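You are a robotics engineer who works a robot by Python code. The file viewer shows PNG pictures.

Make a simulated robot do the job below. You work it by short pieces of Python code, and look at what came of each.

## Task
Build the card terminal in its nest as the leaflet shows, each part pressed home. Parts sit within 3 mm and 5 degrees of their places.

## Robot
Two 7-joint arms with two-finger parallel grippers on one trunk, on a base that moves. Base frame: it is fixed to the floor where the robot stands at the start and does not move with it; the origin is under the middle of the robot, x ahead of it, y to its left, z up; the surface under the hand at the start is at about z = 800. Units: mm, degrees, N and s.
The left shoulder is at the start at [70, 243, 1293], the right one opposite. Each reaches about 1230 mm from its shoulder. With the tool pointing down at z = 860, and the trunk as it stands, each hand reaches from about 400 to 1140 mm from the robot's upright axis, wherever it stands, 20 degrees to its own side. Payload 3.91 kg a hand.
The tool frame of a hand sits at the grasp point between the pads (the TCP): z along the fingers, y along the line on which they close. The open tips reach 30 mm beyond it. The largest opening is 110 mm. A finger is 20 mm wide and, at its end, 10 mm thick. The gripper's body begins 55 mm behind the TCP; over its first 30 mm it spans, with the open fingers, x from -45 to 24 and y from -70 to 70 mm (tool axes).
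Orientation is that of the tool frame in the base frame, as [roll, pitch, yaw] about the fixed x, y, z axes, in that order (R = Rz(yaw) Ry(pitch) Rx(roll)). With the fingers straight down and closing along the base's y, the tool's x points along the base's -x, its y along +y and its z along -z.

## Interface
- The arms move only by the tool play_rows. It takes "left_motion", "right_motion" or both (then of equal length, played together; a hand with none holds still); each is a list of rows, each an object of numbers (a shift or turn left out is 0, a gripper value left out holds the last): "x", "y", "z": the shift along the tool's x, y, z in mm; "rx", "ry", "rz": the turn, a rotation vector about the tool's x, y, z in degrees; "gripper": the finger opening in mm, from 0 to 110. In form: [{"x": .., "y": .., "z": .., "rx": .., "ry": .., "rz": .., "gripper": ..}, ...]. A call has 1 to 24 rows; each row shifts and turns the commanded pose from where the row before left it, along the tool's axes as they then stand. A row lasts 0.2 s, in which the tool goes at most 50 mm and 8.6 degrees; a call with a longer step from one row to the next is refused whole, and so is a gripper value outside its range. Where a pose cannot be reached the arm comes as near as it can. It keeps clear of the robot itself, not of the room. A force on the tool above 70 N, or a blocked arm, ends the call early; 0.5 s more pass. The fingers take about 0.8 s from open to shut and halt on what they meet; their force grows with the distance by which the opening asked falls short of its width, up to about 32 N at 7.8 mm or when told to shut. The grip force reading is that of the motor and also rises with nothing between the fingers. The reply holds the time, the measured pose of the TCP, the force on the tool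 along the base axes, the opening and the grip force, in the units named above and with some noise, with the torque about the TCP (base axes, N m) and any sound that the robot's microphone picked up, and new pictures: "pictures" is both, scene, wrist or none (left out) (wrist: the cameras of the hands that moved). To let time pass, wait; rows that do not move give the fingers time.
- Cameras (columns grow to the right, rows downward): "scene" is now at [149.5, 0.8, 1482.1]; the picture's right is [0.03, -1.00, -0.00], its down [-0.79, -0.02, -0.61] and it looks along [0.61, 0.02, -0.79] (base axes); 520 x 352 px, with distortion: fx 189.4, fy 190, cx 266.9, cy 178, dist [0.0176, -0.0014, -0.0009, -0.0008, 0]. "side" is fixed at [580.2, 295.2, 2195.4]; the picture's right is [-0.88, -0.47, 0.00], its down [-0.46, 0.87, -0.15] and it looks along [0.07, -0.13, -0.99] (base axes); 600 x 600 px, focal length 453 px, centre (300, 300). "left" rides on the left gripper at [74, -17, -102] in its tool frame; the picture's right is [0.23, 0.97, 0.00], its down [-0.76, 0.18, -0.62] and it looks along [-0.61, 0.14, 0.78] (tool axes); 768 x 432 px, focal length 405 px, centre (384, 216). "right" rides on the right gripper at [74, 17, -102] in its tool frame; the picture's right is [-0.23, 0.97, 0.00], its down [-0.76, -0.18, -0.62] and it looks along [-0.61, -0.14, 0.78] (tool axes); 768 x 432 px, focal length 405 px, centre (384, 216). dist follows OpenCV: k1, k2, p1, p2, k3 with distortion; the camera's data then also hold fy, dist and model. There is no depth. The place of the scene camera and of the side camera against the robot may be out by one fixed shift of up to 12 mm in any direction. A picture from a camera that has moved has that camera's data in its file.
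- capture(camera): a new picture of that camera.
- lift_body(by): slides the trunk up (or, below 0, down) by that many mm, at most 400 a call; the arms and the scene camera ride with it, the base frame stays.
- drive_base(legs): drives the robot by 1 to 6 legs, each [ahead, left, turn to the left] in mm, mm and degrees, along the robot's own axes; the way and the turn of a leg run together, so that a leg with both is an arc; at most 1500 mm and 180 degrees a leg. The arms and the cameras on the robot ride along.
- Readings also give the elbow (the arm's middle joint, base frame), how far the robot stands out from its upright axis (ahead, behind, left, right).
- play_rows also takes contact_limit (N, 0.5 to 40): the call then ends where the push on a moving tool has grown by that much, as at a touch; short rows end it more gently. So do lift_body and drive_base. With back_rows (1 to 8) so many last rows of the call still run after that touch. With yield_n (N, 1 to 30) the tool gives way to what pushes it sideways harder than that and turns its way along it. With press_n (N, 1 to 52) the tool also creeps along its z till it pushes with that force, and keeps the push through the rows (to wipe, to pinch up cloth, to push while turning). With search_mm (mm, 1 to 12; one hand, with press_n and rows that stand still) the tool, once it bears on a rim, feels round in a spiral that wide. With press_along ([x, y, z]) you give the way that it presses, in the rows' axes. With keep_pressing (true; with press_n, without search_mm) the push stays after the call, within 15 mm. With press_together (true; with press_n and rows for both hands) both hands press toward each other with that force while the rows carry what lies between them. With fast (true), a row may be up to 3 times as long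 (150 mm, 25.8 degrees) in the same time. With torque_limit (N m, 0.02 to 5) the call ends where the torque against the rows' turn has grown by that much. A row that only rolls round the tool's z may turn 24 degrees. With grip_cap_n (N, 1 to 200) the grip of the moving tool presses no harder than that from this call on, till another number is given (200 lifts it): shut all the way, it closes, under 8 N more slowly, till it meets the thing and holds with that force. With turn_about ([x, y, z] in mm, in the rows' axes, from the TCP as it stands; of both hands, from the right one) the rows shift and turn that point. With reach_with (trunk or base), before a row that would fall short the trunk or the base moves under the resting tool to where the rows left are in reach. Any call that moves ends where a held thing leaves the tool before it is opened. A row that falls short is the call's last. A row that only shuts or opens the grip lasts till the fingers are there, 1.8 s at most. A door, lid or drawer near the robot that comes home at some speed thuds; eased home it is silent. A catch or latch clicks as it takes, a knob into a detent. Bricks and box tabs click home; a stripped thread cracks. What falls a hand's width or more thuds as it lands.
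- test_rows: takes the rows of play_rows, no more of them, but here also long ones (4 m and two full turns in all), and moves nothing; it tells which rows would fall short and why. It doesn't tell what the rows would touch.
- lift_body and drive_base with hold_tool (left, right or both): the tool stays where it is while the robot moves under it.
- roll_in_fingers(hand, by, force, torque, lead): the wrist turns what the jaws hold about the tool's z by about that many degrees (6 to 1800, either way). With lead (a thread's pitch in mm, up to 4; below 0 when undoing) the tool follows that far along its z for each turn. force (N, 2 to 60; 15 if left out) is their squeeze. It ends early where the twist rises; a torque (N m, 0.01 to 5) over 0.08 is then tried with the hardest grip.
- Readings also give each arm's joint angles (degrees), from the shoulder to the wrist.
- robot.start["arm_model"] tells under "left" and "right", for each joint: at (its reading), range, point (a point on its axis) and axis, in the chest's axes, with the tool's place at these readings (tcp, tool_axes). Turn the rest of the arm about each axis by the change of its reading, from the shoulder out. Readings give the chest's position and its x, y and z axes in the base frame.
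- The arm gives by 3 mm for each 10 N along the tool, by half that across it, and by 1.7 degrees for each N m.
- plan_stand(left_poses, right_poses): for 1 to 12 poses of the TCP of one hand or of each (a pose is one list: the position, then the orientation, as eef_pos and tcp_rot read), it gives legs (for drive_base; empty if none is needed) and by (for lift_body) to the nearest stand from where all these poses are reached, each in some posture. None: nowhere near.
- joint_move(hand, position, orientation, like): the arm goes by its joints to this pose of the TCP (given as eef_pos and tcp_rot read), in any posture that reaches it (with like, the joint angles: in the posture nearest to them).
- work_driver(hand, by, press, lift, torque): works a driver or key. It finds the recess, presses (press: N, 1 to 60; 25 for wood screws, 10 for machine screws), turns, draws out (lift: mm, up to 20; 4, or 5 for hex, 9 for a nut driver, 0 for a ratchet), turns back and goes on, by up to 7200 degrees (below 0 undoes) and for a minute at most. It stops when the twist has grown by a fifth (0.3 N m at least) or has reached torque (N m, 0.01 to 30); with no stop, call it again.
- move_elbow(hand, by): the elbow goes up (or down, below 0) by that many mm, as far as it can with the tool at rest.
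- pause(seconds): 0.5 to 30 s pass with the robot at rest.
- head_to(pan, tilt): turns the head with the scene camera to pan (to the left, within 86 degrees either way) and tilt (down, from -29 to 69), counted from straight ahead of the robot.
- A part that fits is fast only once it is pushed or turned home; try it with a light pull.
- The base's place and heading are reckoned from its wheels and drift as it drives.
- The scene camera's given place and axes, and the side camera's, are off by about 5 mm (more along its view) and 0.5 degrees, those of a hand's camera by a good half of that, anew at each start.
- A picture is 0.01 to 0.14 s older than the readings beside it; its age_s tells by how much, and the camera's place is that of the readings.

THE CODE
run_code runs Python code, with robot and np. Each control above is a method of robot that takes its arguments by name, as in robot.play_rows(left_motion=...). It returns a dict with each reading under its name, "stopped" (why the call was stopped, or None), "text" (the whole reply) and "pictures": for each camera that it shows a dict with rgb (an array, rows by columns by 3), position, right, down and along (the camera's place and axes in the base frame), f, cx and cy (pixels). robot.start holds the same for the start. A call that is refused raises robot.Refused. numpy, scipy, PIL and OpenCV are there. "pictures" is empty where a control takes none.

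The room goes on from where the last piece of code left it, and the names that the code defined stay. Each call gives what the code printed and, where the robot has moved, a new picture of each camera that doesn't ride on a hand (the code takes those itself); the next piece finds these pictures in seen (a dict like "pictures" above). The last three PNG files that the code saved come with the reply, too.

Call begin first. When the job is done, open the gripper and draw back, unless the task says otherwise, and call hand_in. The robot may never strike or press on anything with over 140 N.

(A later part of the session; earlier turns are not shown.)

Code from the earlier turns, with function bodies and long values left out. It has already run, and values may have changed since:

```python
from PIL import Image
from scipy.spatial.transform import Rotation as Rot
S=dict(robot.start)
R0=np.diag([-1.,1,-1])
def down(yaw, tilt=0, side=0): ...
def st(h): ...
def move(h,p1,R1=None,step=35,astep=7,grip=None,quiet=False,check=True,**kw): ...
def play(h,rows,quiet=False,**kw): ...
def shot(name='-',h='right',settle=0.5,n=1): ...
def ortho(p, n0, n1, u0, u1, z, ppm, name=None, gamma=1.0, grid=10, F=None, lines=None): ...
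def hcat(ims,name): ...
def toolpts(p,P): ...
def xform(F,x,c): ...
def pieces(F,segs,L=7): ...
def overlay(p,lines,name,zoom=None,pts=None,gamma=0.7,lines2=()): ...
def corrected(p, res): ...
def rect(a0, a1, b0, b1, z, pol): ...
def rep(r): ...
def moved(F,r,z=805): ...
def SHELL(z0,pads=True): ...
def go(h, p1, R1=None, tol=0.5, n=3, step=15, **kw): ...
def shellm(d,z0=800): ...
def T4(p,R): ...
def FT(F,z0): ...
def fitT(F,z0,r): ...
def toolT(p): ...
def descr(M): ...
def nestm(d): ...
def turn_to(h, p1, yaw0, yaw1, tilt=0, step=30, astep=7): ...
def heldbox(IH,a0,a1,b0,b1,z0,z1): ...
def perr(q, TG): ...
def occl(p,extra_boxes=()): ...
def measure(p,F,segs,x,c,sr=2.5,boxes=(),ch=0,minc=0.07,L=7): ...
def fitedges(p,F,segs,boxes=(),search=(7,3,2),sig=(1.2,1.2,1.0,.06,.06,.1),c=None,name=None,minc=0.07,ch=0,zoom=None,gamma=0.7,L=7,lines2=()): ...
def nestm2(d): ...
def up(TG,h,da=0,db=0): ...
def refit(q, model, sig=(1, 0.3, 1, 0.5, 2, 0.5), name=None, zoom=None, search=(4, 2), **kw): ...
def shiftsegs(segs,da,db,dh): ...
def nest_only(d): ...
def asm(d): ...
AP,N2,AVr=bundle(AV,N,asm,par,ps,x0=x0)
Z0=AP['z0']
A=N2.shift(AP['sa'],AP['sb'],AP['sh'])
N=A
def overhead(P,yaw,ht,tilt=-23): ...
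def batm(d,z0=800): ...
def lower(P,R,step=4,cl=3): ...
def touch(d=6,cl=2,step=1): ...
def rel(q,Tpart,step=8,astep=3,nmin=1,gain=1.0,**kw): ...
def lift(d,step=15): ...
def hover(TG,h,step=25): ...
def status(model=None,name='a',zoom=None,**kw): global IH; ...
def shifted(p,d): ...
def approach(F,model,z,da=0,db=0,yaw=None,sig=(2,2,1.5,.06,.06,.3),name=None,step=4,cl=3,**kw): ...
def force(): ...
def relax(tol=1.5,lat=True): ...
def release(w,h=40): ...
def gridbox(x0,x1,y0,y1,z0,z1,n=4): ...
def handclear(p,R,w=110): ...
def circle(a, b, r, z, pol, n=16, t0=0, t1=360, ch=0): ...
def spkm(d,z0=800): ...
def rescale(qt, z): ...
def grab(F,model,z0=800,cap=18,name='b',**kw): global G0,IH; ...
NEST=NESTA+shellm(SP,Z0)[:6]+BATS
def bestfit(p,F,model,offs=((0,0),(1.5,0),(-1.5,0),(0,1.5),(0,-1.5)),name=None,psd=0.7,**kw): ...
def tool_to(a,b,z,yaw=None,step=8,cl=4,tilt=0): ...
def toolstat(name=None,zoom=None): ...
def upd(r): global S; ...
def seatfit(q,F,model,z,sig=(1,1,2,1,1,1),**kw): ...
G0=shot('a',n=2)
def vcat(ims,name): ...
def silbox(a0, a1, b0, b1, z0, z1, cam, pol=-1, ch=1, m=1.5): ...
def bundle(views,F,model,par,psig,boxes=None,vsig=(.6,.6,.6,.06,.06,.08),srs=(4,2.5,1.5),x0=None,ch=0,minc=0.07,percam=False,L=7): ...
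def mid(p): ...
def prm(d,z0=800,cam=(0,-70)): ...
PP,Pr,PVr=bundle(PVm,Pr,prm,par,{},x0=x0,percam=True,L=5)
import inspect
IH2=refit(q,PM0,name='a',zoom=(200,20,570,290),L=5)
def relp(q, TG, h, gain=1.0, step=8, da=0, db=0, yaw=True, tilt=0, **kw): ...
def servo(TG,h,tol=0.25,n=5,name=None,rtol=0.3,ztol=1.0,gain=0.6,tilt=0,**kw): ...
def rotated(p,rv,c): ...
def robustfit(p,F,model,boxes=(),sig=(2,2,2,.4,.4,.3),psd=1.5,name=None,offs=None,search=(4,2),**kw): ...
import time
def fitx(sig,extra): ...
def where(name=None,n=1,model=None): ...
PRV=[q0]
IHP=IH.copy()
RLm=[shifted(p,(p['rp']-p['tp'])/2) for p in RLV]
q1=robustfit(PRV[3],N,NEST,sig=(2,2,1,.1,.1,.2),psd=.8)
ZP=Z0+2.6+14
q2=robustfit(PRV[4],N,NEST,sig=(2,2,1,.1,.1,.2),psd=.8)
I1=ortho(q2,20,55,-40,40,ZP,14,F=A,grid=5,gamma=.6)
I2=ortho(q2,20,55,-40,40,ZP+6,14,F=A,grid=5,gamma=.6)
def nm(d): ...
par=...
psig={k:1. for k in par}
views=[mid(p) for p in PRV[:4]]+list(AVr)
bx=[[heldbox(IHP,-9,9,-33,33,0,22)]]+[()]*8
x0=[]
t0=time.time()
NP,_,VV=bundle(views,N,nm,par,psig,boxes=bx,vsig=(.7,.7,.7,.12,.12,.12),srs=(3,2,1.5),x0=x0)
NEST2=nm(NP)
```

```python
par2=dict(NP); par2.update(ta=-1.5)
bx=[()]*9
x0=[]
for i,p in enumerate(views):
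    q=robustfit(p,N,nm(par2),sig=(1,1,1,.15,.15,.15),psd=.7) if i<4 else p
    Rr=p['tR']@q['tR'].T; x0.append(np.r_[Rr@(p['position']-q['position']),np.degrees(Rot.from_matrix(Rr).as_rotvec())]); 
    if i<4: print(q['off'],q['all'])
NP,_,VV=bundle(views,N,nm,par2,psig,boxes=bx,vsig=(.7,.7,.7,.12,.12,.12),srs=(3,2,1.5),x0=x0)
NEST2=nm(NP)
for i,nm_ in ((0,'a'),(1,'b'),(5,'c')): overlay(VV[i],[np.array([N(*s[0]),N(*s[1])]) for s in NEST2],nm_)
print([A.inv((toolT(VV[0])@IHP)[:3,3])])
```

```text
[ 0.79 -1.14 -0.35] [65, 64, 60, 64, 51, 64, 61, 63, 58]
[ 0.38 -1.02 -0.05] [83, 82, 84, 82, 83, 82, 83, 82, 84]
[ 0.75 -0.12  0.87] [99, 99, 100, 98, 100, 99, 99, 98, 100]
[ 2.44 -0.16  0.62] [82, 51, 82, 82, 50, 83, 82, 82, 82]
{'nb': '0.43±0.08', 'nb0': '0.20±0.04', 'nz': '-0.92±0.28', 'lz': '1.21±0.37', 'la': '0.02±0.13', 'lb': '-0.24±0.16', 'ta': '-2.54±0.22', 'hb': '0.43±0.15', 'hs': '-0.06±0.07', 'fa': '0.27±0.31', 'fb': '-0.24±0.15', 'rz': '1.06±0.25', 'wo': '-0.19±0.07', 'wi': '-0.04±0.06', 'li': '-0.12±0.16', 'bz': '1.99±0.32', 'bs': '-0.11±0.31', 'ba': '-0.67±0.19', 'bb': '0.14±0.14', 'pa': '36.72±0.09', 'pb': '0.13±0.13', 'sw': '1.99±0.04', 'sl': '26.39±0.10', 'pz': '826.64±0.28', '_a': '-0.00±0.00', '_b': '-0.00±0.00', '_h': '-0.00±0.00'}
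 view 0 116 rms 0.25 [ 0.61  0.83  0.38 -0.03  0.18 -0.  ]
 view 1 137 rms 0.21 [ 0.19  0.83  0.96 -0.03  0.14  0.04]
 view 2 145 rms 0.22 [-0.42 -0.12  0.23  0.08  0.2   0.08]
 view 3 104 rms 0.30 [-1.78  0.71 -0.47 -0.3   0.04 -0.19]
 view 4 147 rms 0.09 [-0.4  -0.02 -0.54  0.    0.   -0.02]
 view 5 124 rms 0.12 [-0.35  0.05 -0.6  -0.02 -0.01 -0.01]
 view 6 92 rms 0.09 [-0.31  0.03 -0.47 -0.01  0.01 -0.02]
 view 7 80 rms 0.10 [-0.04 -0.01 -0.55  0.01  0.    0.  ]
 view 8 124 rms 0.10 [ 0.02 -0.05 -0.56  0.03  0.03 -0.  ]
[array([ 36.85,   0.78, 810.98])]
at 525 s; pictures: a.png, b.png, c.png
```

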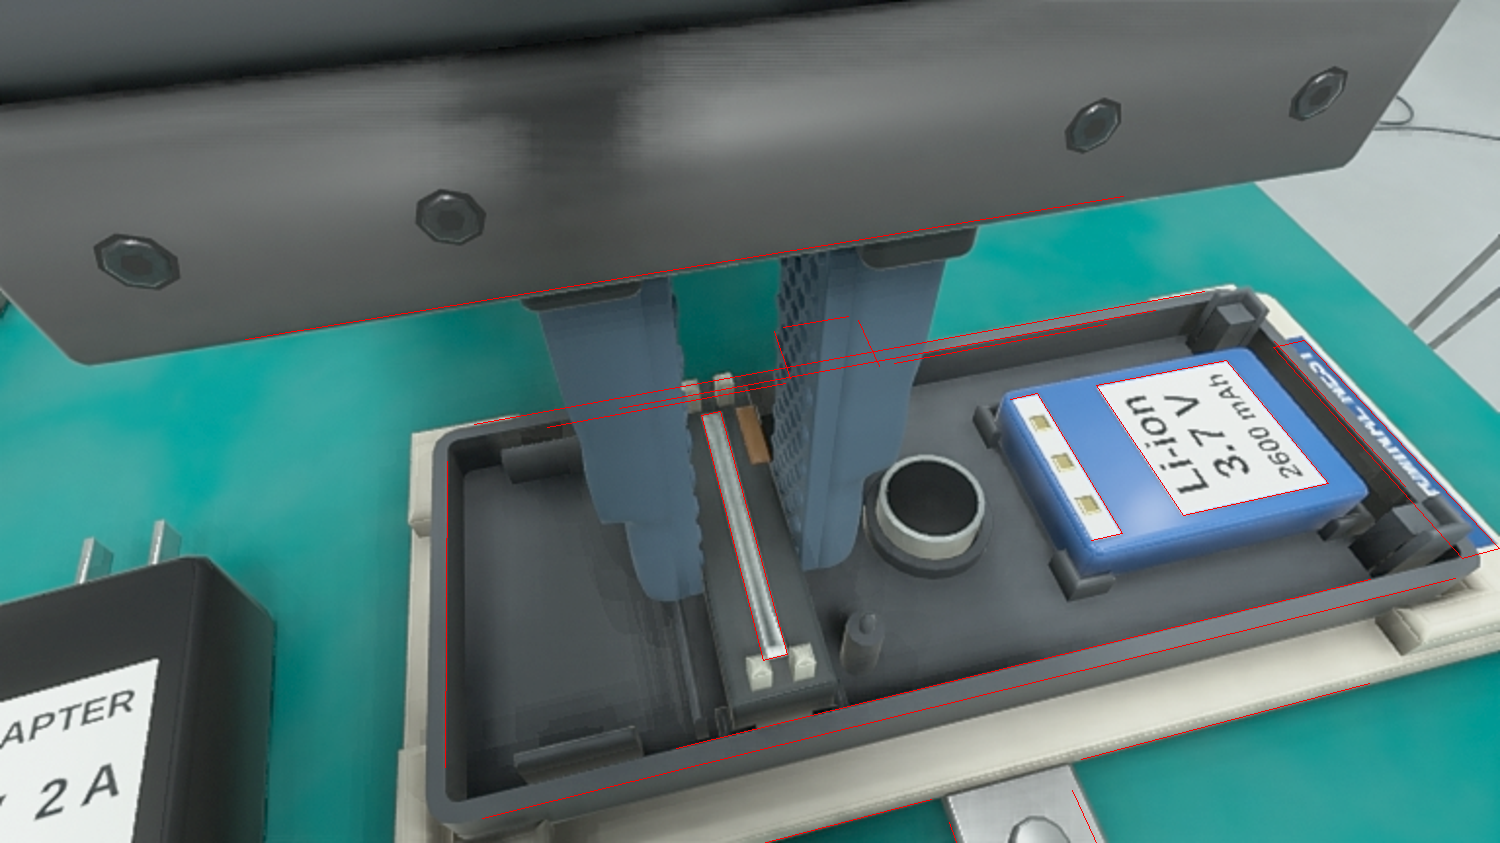

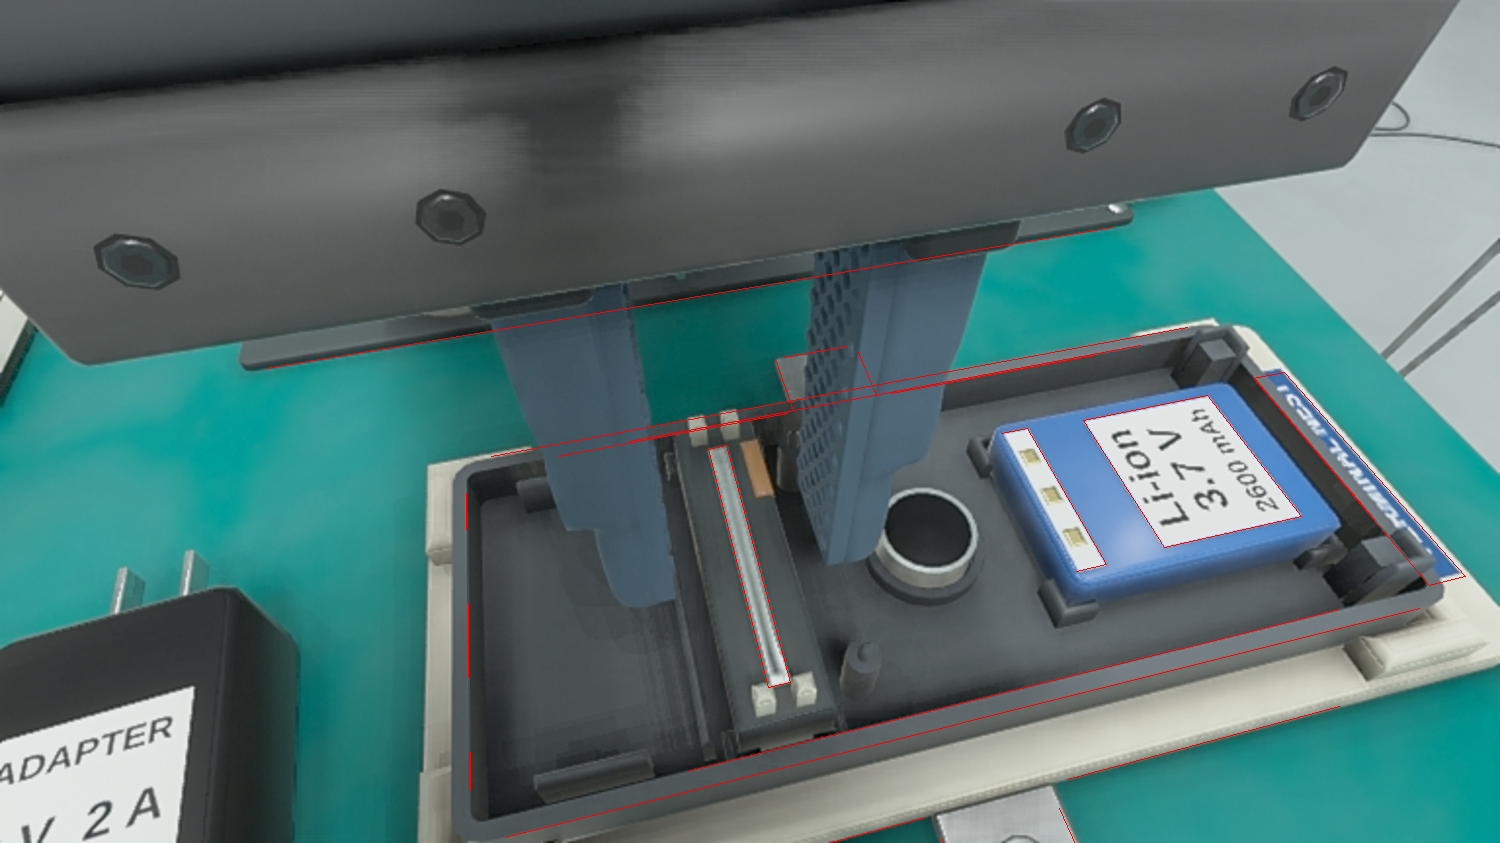

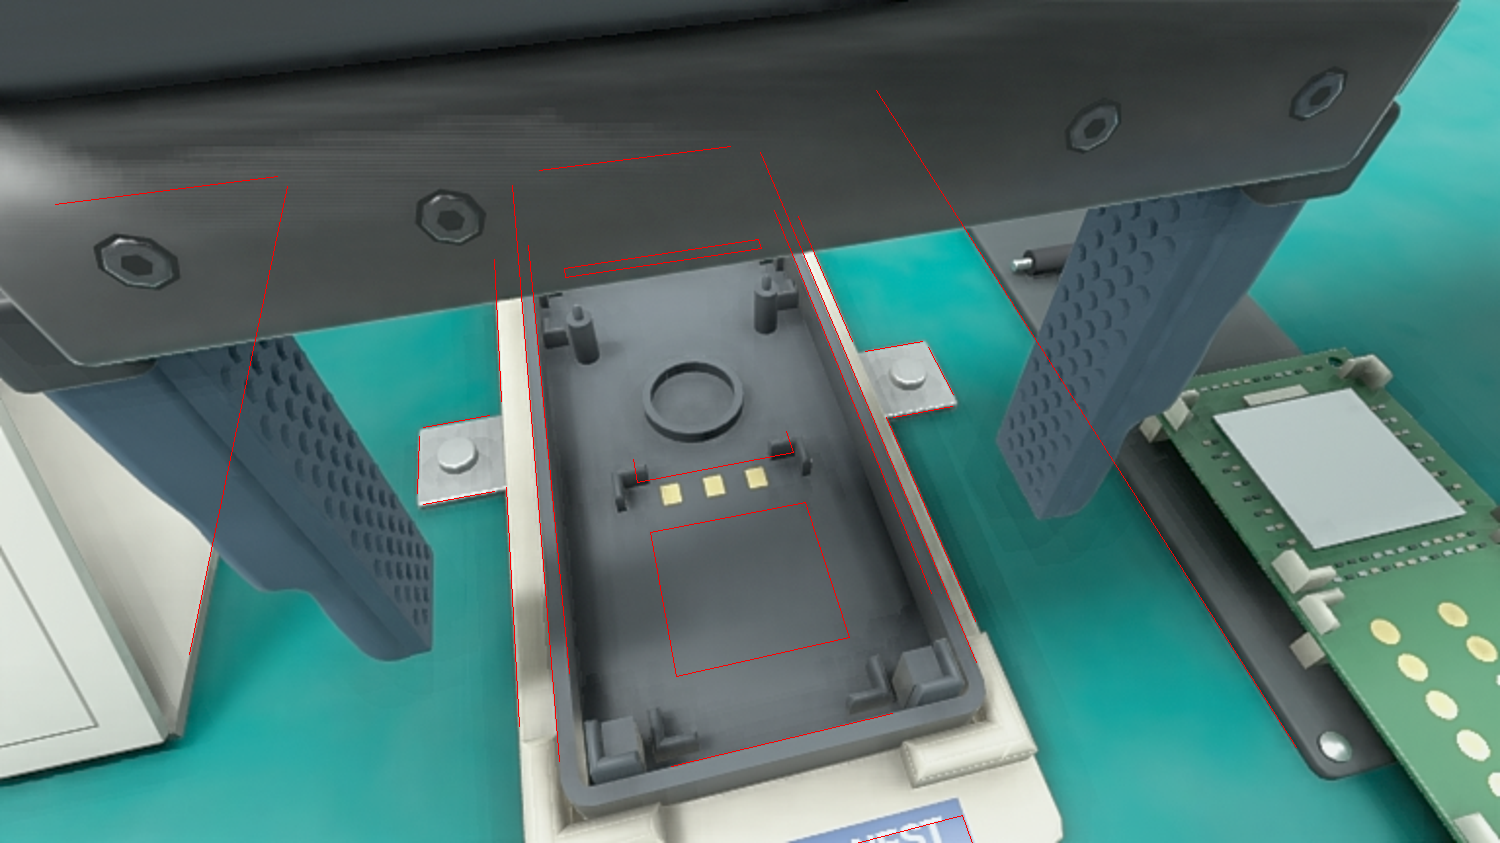

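```python
NEST0=NEST; NEST=[s for i,s in enumerate(NEST2) if not 10<=i<14]
def cyl(b0,b1,r,z,cam,pol=1,ends=(1,1),a=0,ch=0,sides=True,span=50):
    # outline of a cylinder along b, seen from cam=(a,b,z); pol=+1 bright inside
    v=np.array([cam[0]-a,cam[2]-z]); dist=np.linalg.norm(v); v/=dist; u=np.array([v[1],-v[0]])  # u: toward +a
    k=r/dist; pt=lambda t,b:(a+r*(np.cos(t)*u[0]+np.sin(t)*v[0]),b,z+r*(np.cos(t)*u[1]+np.sin(t)*v[1]))
    t0=np.arcsin(k); S_=[]
    if sides: S_+=[(pt(t0,b1),pt(t0,b0),pol,ch),(pt(np.pi-t0,b0),pt(np.pi-t0,b1),pol,ch)]
    ts=np.radians(np.linspace(90-span,90+span,3))
    if ends[0]:
        sg=-1 if cam[1]<b0 else 1
        S_+=[(pt(sg*ts[i],b0),pt(sg*ts[i+1],b0),pol,ch) for i in range(2)]
    if ends[1]:
        sg=-1 if cam[1]>b1 else 1
        S_+=[(pt(sg*ts[i+1],b1),pt(sg*ts[i],b1),pol,ch) for i in range(2)]
    return S_
def rolm(d,cam,chocks=True):
    z=d['z']; S_=cyl(-d['sl'],-d['L']-1.5,d['rs'],z,cam,1,(1,0))+cyl(d['L']+1.5,d['g0']-.8,d['rs'],z,cam,1,(0,0))+cyl(d['g0'],d['g1'],d['rg'],z,cam,1,(0,1))
    S_+=cyl(-d['L']+1,d['L']-1,d['r'],z,cam,-1,(0,0))
    if chocks:
        for sa in(1,-1):
            for sb in(1,-1):
                a0,a1=sorted([d['ca']+sa*d['c0'],d['ca']+sa*d['c1']]); bb=d['cb']+sb*d['cs']
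                s4=silbox(a0,a1,bb-d['cw'],bb+d['cw'],d['zp'],d['cz'],cam,pol=1,ch=0,m=.4)
                S_+=[s4[0],s4[2],s4[1] if sa>0 else s4[3]]
    return S_
Rf=A.shift(30.6,134.4)
par=dict(z=807.3,sl=32.6,L=27.55,rs=1.5,r=4.05,g0=31.6,g1=34.6,rg=4.3,ca=0,cb=-.3,c0=4.4,c1=7.4,cs=16.2,cw=2.1,zp=803,cz=806)
psig={k:.7 for k in par}; psig.update(L=.01,z=1.5,cz=1.5,zp=1)
vs=[RLm[1],RLm[2],RLm[3],RLm[4]]
RP,Rf,RVV=bundle(vs,Rf,rolm,par,psig,percam=True,L=3,srs=(4,2.5,1.5),minc=.04); print(A.inv(Rf.o),Rf.hd)
ims=[]
for p in RVV:
    c=Rf.inv(p['position']); ln=[]
    for s in rolm(RP,c):
        W=[Rf(*s[0]),Rf(*s[1])]; ln.append([tuple(Rf.inv(p['position']+(w-p['position'])*(807-p['position'][2])/(w[2]-p['position'][2]))[:2]) for w in W])
    ims.append(ortho(p,-11,11,-38,40,807,14,F=Rf,grid=5,gamma=.5,lines=ln))
vcat(ims,'a')
```

```text
{'z': '806.49±0.61', 'sl': '32.18±0.42', 'L': '27.55±0.01', 'rs': '1.46±0.10', 'r': '4.04±0.03', 'g0': '31.60±0.70', 'g1': '34.06±0.43', 'rg': '4.07±0.10', 'ca': '-0.57±0.11', 'cb': '-0.17±0.40', 'c0': '4.40±0.70', 'c1': '7.24±0.13', 'cs': '16.27±0.08', 'cw': '2.03±0.08', 'zp': '803.87±0.69', 'cz': '805.55±0.68', '_a': '0.13±0.34', '_b': '0.06±0.51', '_h': '0.02±0.10'}
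 view 0 48 rms 0.17 [-0.05 -0.45  0.11 -0.01  0.   -0.02]
 view 1 19 rms 0.14 [ 0.13  0.03  0.03  0.   -0.    0.01]
 view 2 51 rms 0.14 [-0.41  0.02  0.2  -0.    0.01  0.  ]
 view 3 51 rms 0.19 [ 0.33  0.39 -0.24  0.01 -0.01  0.03]
[ 30.73 134.46   0.  ] 14.05145070810853
at 525 s; pictures: a.png
```

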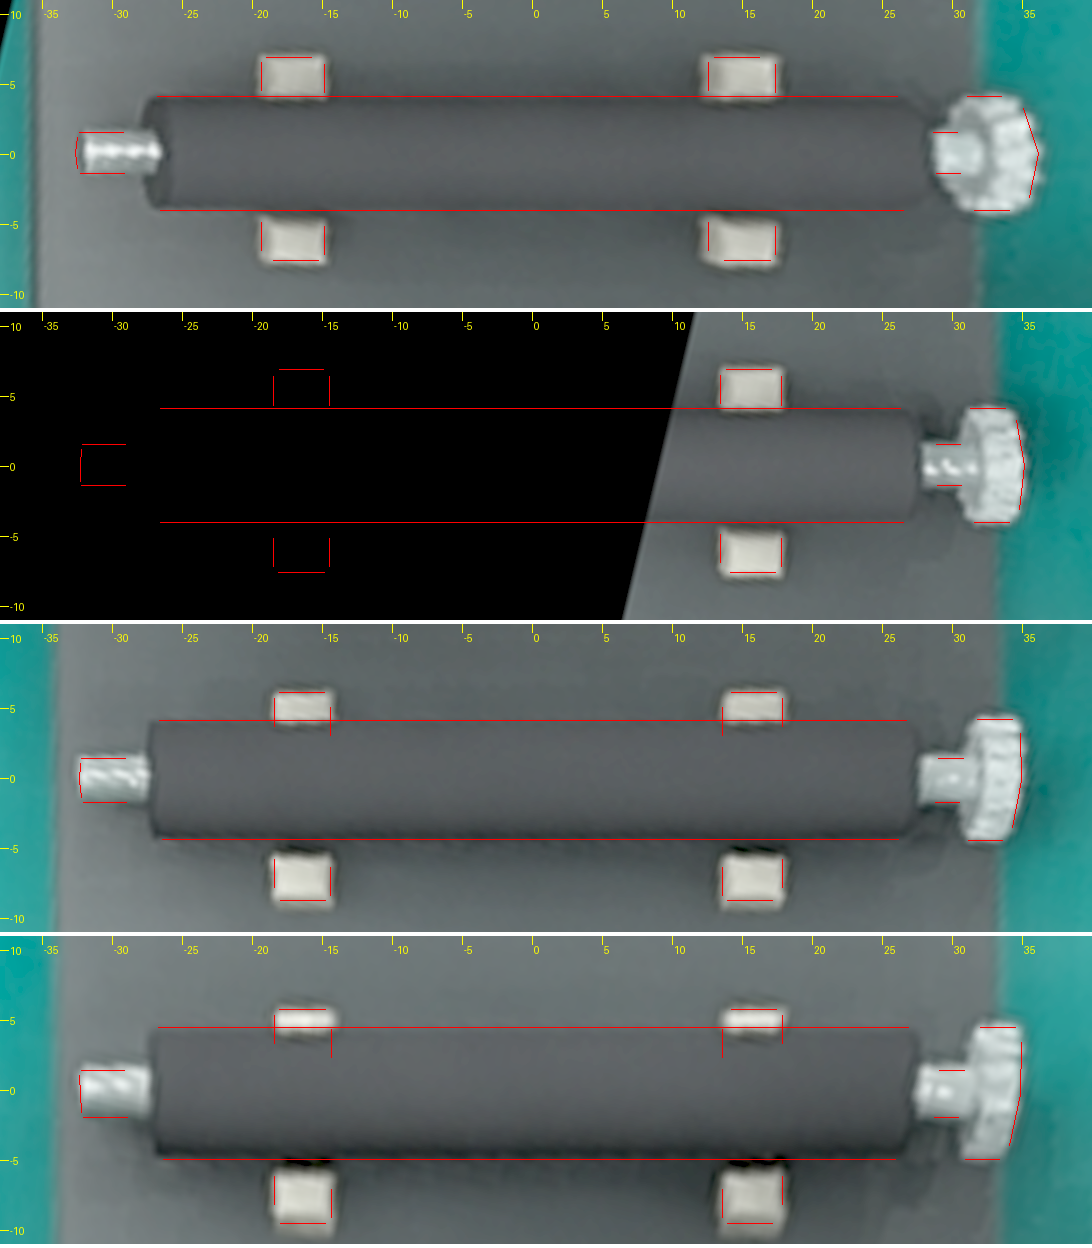

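```python
play('right',[dict(gripper=20)],quiet=True)
move('right',A(30,135,880),down(A.hd),step=25,quiet=True)
turn_to('right',Rf(-.7,0,865),A.hd,Rf.hd-90)
kwr=dict(search=(5,3,2),sig=(2,2,1.0,.06,.06,.2),L=3,minc=.04)
def RM(z,**k): return rolm(RP,(17,-74,z+102),**k)
approach(Rf,RM(865),846,da=-.7,yaw=Rf.hd-90,**kwr)
approach(Rf,RM(846),837,da=-.7,yaw=Rf.hd-90,name='a',**kwr)
q=approach(Rf,RM(837),None,**kwr); overlay(q,[np.array([Rf(*s[0]),Rf(*s[1])]) for s in RM(837)],'a',(280,20,500,260),q['fit']['U'],.6)
```

```text
turn_to [584.98 312.81 865.9 ] [70.7, 41.9, -93.8, 115.4, -110.7, 81.3, -13.5]
  at [ -0.06   0.4  864.93] n 47 rms 0.19 off [-1.45  0.4  -1.16]
  at [ -1.24  -0.21 845.97] n 51 rms 0.36 off [-0.92 -0.65 -0.51]
  at [  0.67  -0.47 837.09] n 51 rms 0.26 off [-1.53 -0.1  -1.08]
at 537 s; pictures: scene, side, a.png
```

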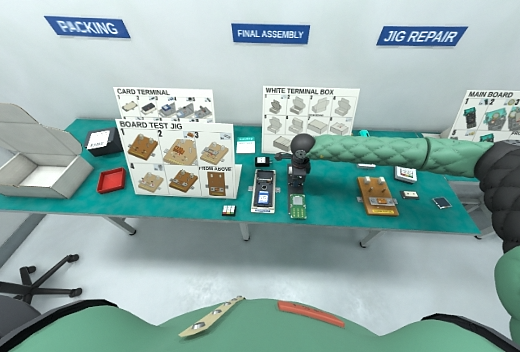

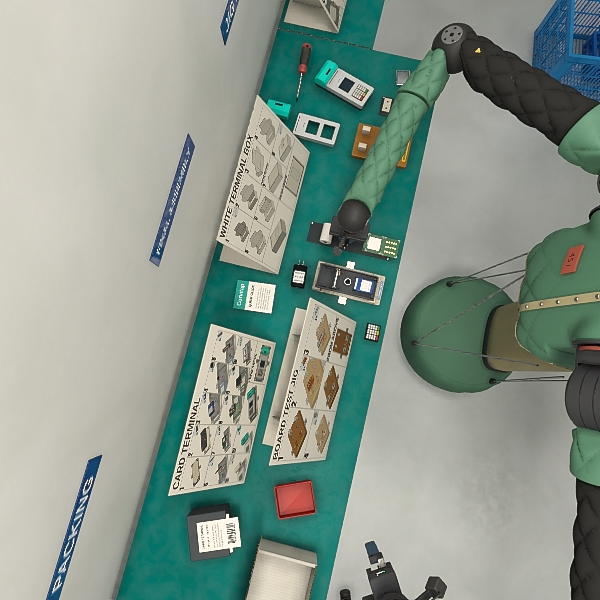

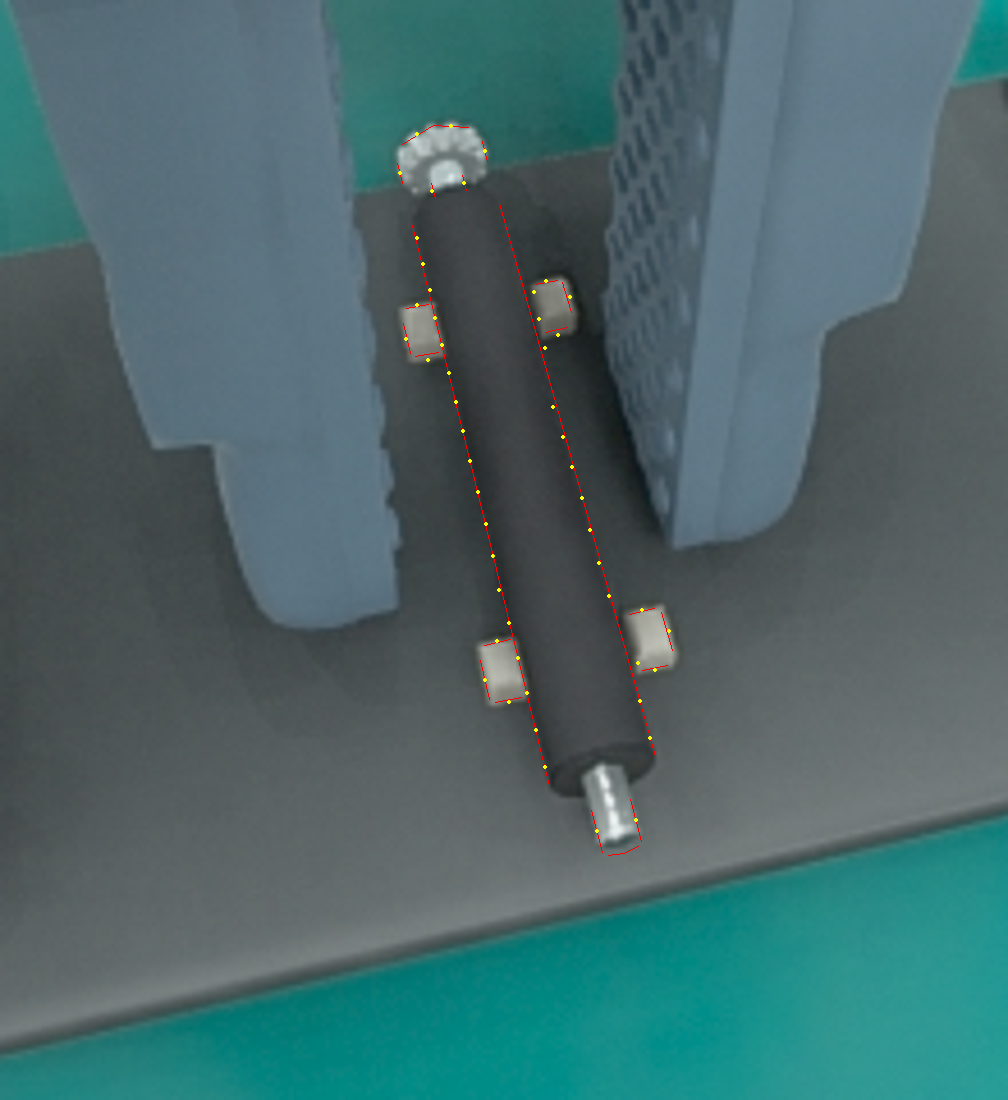

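```python
approach(Rf,RM(837),835,da=-.5,db=-.2,yaw=Rf.hd-90,**kwr)
touch(6,2,.7)
q=approach(Rf,RM(833),None,**kwr); print(S['right_ft_force'])
relax(lat=False); q=approach(Rf,RM(833),None,**kwr)
lift(1.3,1.3); q=approach(Rf,RM(834),None,**kwr); overlay(q,[np.array([Rf(*s[0]),Rf(*s[1])]) for s in RM(834)],'a',(280,20,500,260),q['fit']['U'],.6)
```

```text
at [  0.69  -0.53 837.17] n 50 rms 0.30 off [-1.52 -0.04 -1.  ]
  >> stopped in row 7 (right hand): the force on the tool changed by as much as was asked; the commanded pose now lies on the row's line, as far along as the tool got
touch True F [-0.7, 0.6, 0.6]
  at [ -0.83   0.52 832.61] n 53 rms 0.23 off [-1.32 -0.03 -1.71]
[-1.2, 1.0, 1.0]
relax [-1.4  0.4  1.1] 0
  at [ -0.78   0.5  832.62] n 54 rms 0.25 off [-1.32  0.01 -1.7 ]
  at [ -0.92   0.8  833.24] n 53 rms 0.24 off [-0.96  0.29 -1.09]
at 542 s; pictures: scene, side, a.png
```

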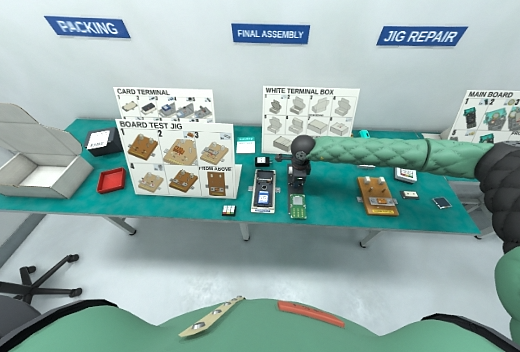

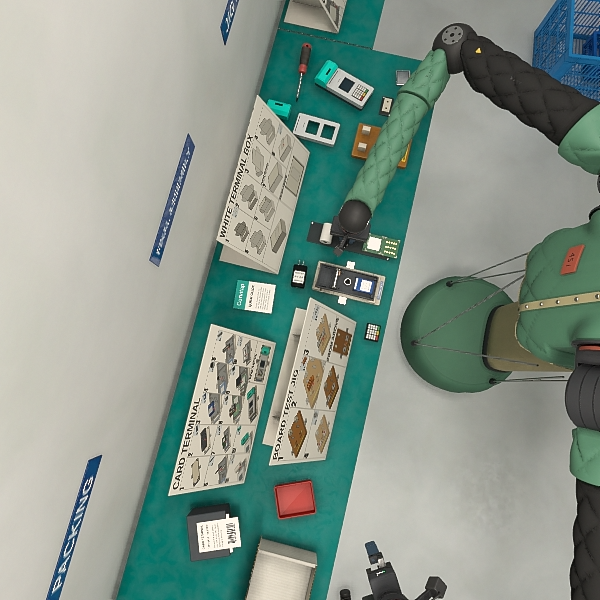

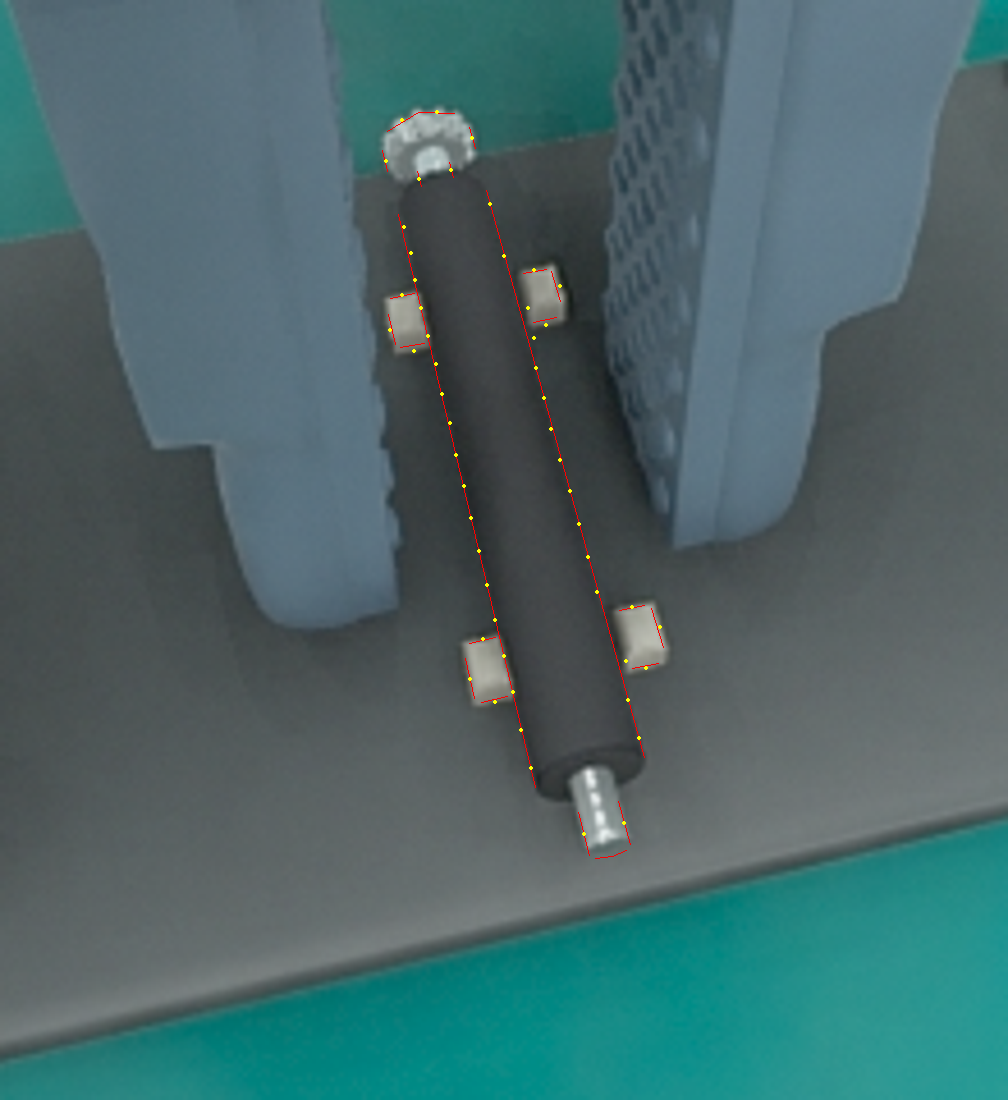

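```python
grab(Rf,RM(833.2),z0=RP['z'],cap=20,**kwr); st('right')
RP0=dict(RP,z=0); RM0=rolm(RP0,(17,-74,129),chocks=False)
lift(10,3)
q=shot(n=3); IH2=refit(q,RM0,sig=(.5,1,.5,1,.01,.5),name='a',zoom=(280,20,500,260),L=3,minc=.04,gamma=.6); print(descr(IH2@T4([0,0,0],R0)))
```

```text
right t 543.0 pos [646.2, -143.6, 833.3] rot [179.9, 0.0, 104.1] F [-1.4, -0.2, 0.1] M [-0.01, 0.01, 0.01] w 6.7 gf 24.4 stop None
n 22 rms 0.36 x [ 0.63  1.35  0.52  0.   -0.    0.05] sd [0.2  0.42 0.82 0.06 0.06 0.12]
in hand xyz [ 1.41  0.81 26.86] rotvec [ -0.09   0.22 -90.07]
right t 543.5 pos [646.2, -143.6, 833.3] rot [179.9, 0.0, 104.1] F [-0.3, 0.3, -0.1] M [0.03, 0.0, -0.02] w 6.7 gf 23.4 stop None
Traceback (most recent call last):
  File "code114", line 2, in <module>
    RP0=dict(RP,z=0); RM0=rolm(RP0,(17,-74,129),chocks=False)
                          ~~~~^^^^^^^^^^^^^^^^^^^^^^^^^^^^^^^
  File "code111", line 17, in rolm
    z=d['z']; S_=cyl(-d['sl'],-d['L']-1.5,d['rs'],z,cam,1,(1,0))+cyl(d['L']+1.5,d['g0']-.8,d['rs'],z,cam,1,(0,0))+cyl(d['g0'],d['g1'],d['rg'],z,cam,1,(0,1))
                 ~~~^^^^^^^^^^^^^^^^^^^^^^^^^^^^^^^^^^^^^^^^^^^^
  File "code111", line 4, in cyl
    v=np.array([cam[0]-a,cam[2]-z]); dist=np.linalg.norm(v); v/=dist; u=np.array([v[1],-v[0]])  # u: toward +a
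                                                             ^^^^^^^
numpy._core._exceptions._UFuncOutputCastingError: Cannot cast ufunc 'divide' output from dtype('float64') to dtype('int64') with casting rule 'same_kind'
at 544 s; pictures: scene, side, b.png
```

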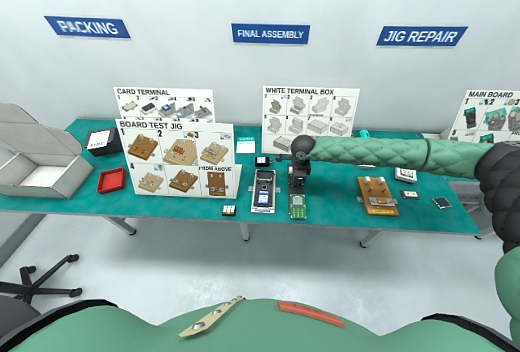

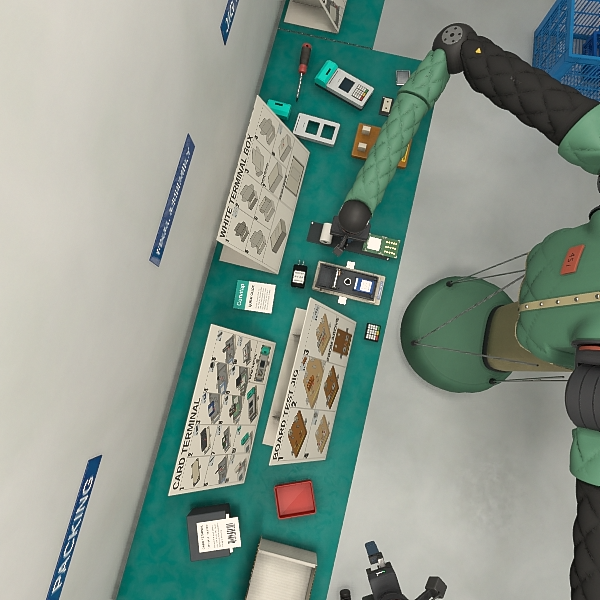

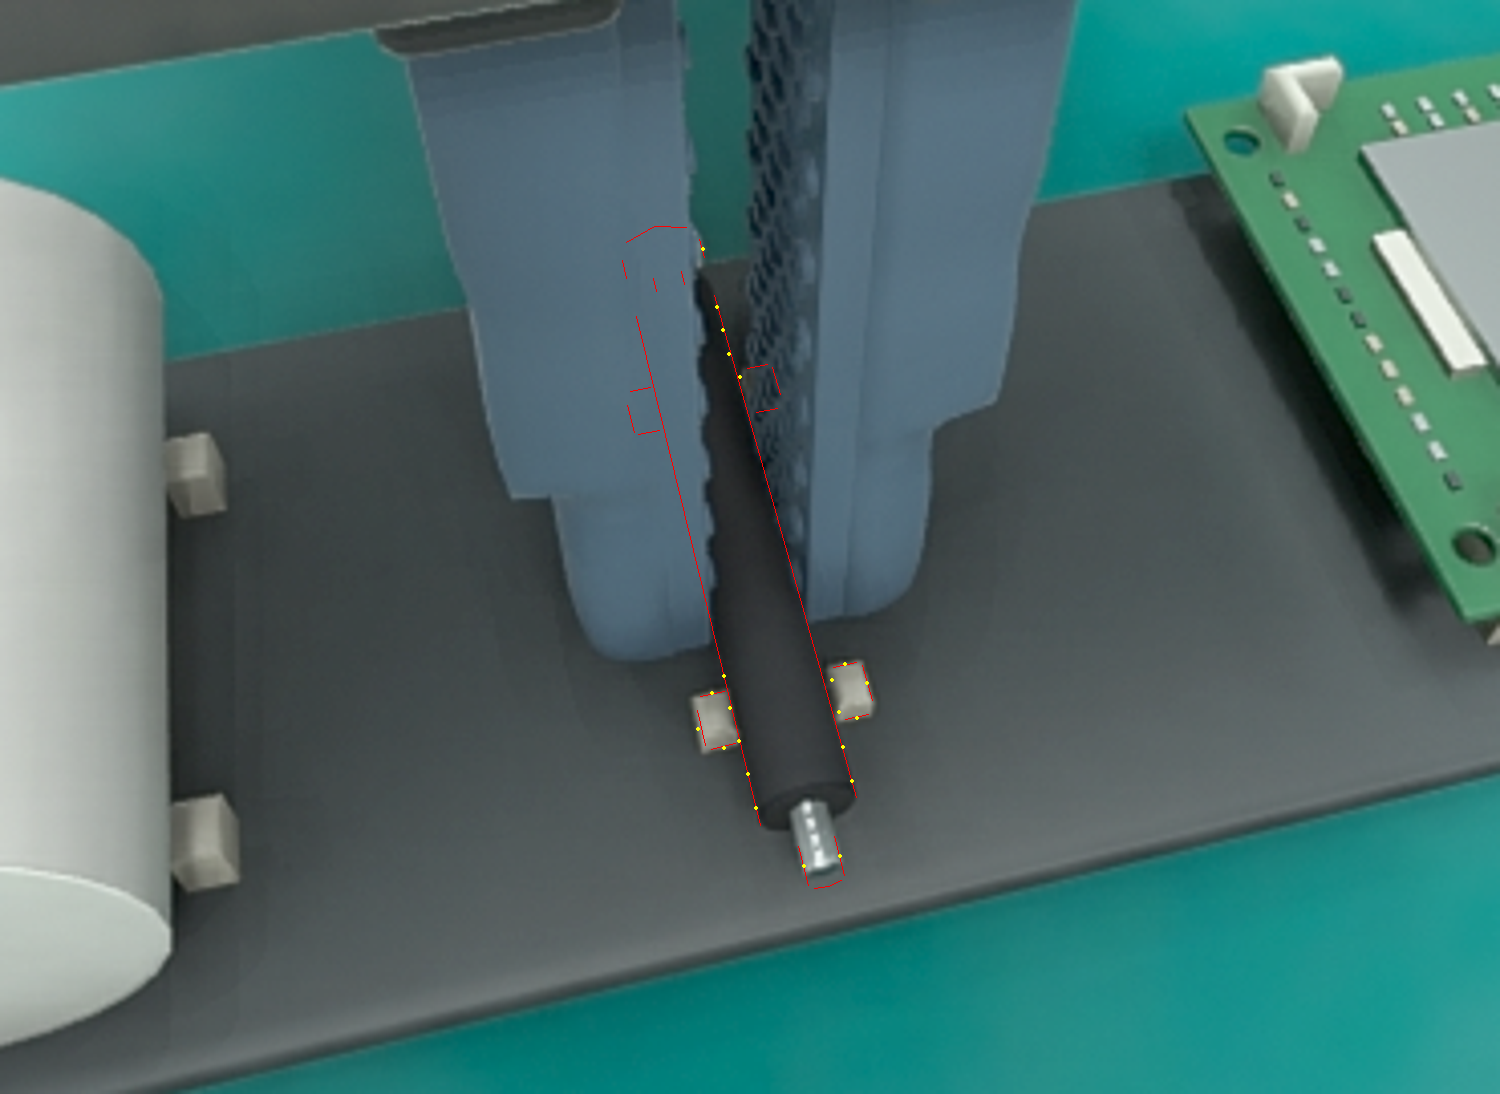

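```python
qpre=q
RP0=dict(RP,z=0.); RM0=rolm(RP0,(17.,-74.,129.),chocks=False)
lift(10,3); q=shot(n=3); st('right')
ims=[]
for p in (qpre,G0,q):
    im=Image.fromarray((255*(p['rgb'][::-1,::-1]/255.)**.55).astype(np.uint8)); ims.append(im.crop((375,330,440,410)).resize((520,640),Image.BICUBIC))
hcat(ims,'a')
```

```text
right t 545.3 pos [645.4, -142.6, 844.5] rot [179.9, 0.0, 104.1] F [0.4, -0.6, 0.2] M [-0.03, 0.0, -0.05] w 6.7 gf 23.6 stop None
at 545 s; pictures: scene, side, a.png
```

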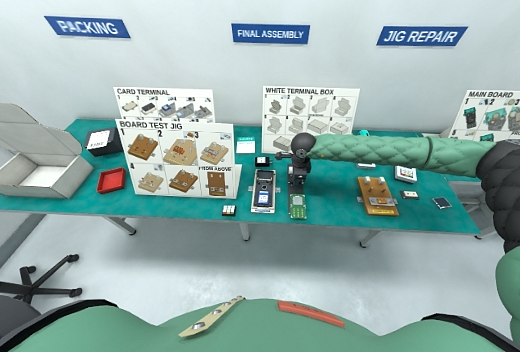

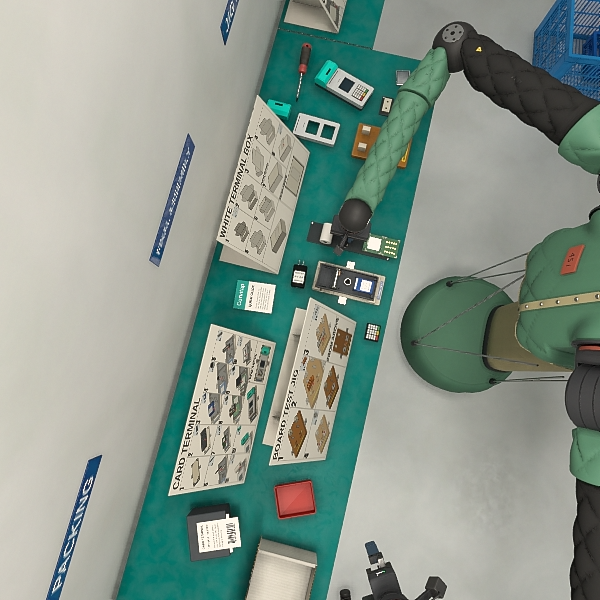

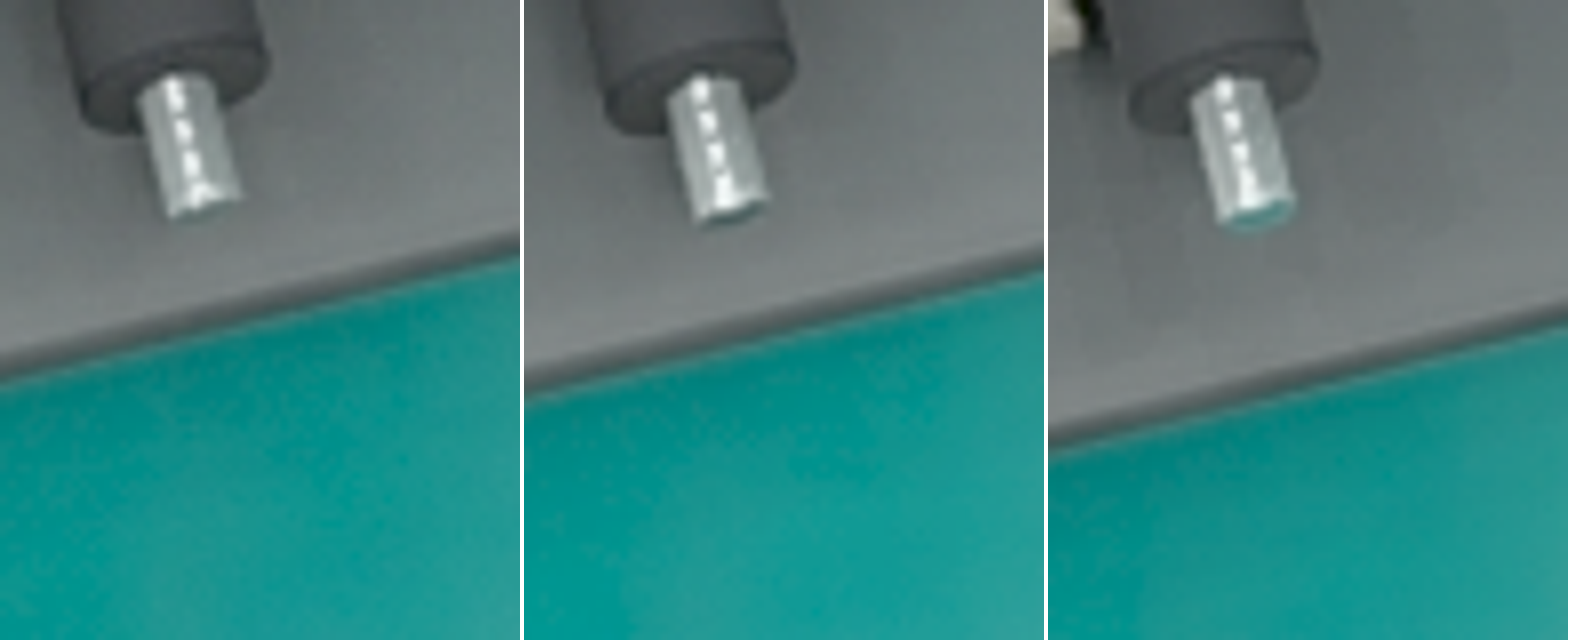

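```python
IH=np.linalg.inv(toolT(qpre))@FT(Rf,RP['z']); IH[1,3]=0.8; print(descr(IH@T4([0,0,0],R0)))
TG=FT(A.shift(36.72,0.),826.64+4.1); HB=[heldbox(IH,-4.5,4.5,-33,35,-4.5,4.5)]
def where(name=None,n=1,model=None):
    return robustfit(shot(n=n),N,model or NEST,name=name,boxes=HB,sig=(1.2,1.2,1.0,.15,.15,.2),offs=[(0,0,0),(1.2,1.2,-.5),(-1.2,-1.2,.5),(1.2,-1.2,0),(-1.2,1.2,0)],psd=.9)
lift(35,12)
Td=up(TG,22,0,25)@np.linalg.inv(IH); move('right',Td[:3,3],Td[:3,:3],step=20,quiet=True)
Td=up(TG,16,0,0)@np.linalg.inv(IH); r=move('right',Td[:3,3],Td[:3,:3],step=8,quiet=True,contact_limit=4); print(r['stopped'])
q=servo(TG,8,contact_limit=3,step=4,n=4,gain=.7)
q=where('a',n=3); print(perr(q,TG),q['off'],q['all'])
overlay(q,[],'b',(310,30,430,130),gamma=.6)
```

```text
xyz [ 0.8   0.8  26.76] rotvec [  0.22   0.25 -89.87]
None
  servo [ 2.28 -1.04 15.24] [-0.16 -0.43 -0.08] n 110 rms 0.16 F [0.1, 0.1, 0.1]
  servo [-0.31  0.42  8.14] [-0.17 -0.45 -0.06] n 108 rms 0.17 F [-0.2, 0.1, -0.5]
  servo [0.66 0.51 7.8 ] [-0.15 -0.47 -0.06] n 106 rms 0.17 F [0.2, -0.2, 0.3]
  servo [-0.49  0.8   7.94] [-0.15 -0.47 -0.05] n 108 rms 0.16 F [0.1, 0.0, -0.9]
  servo [-0.68 -0.99  8.17] [-0.15 -0.48 -0.04] n 110 rms 0.17 F [0.7, 0.3, 0.4]
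(array([-0.69, -1.  ,  8.16]), array([-0.15, -0.48, -0.05])) [-0.31  0.33 -0.55] [98, 97, 98, 97, 97]
at 555 s; pictures: scene, side, a.png, b.png
```

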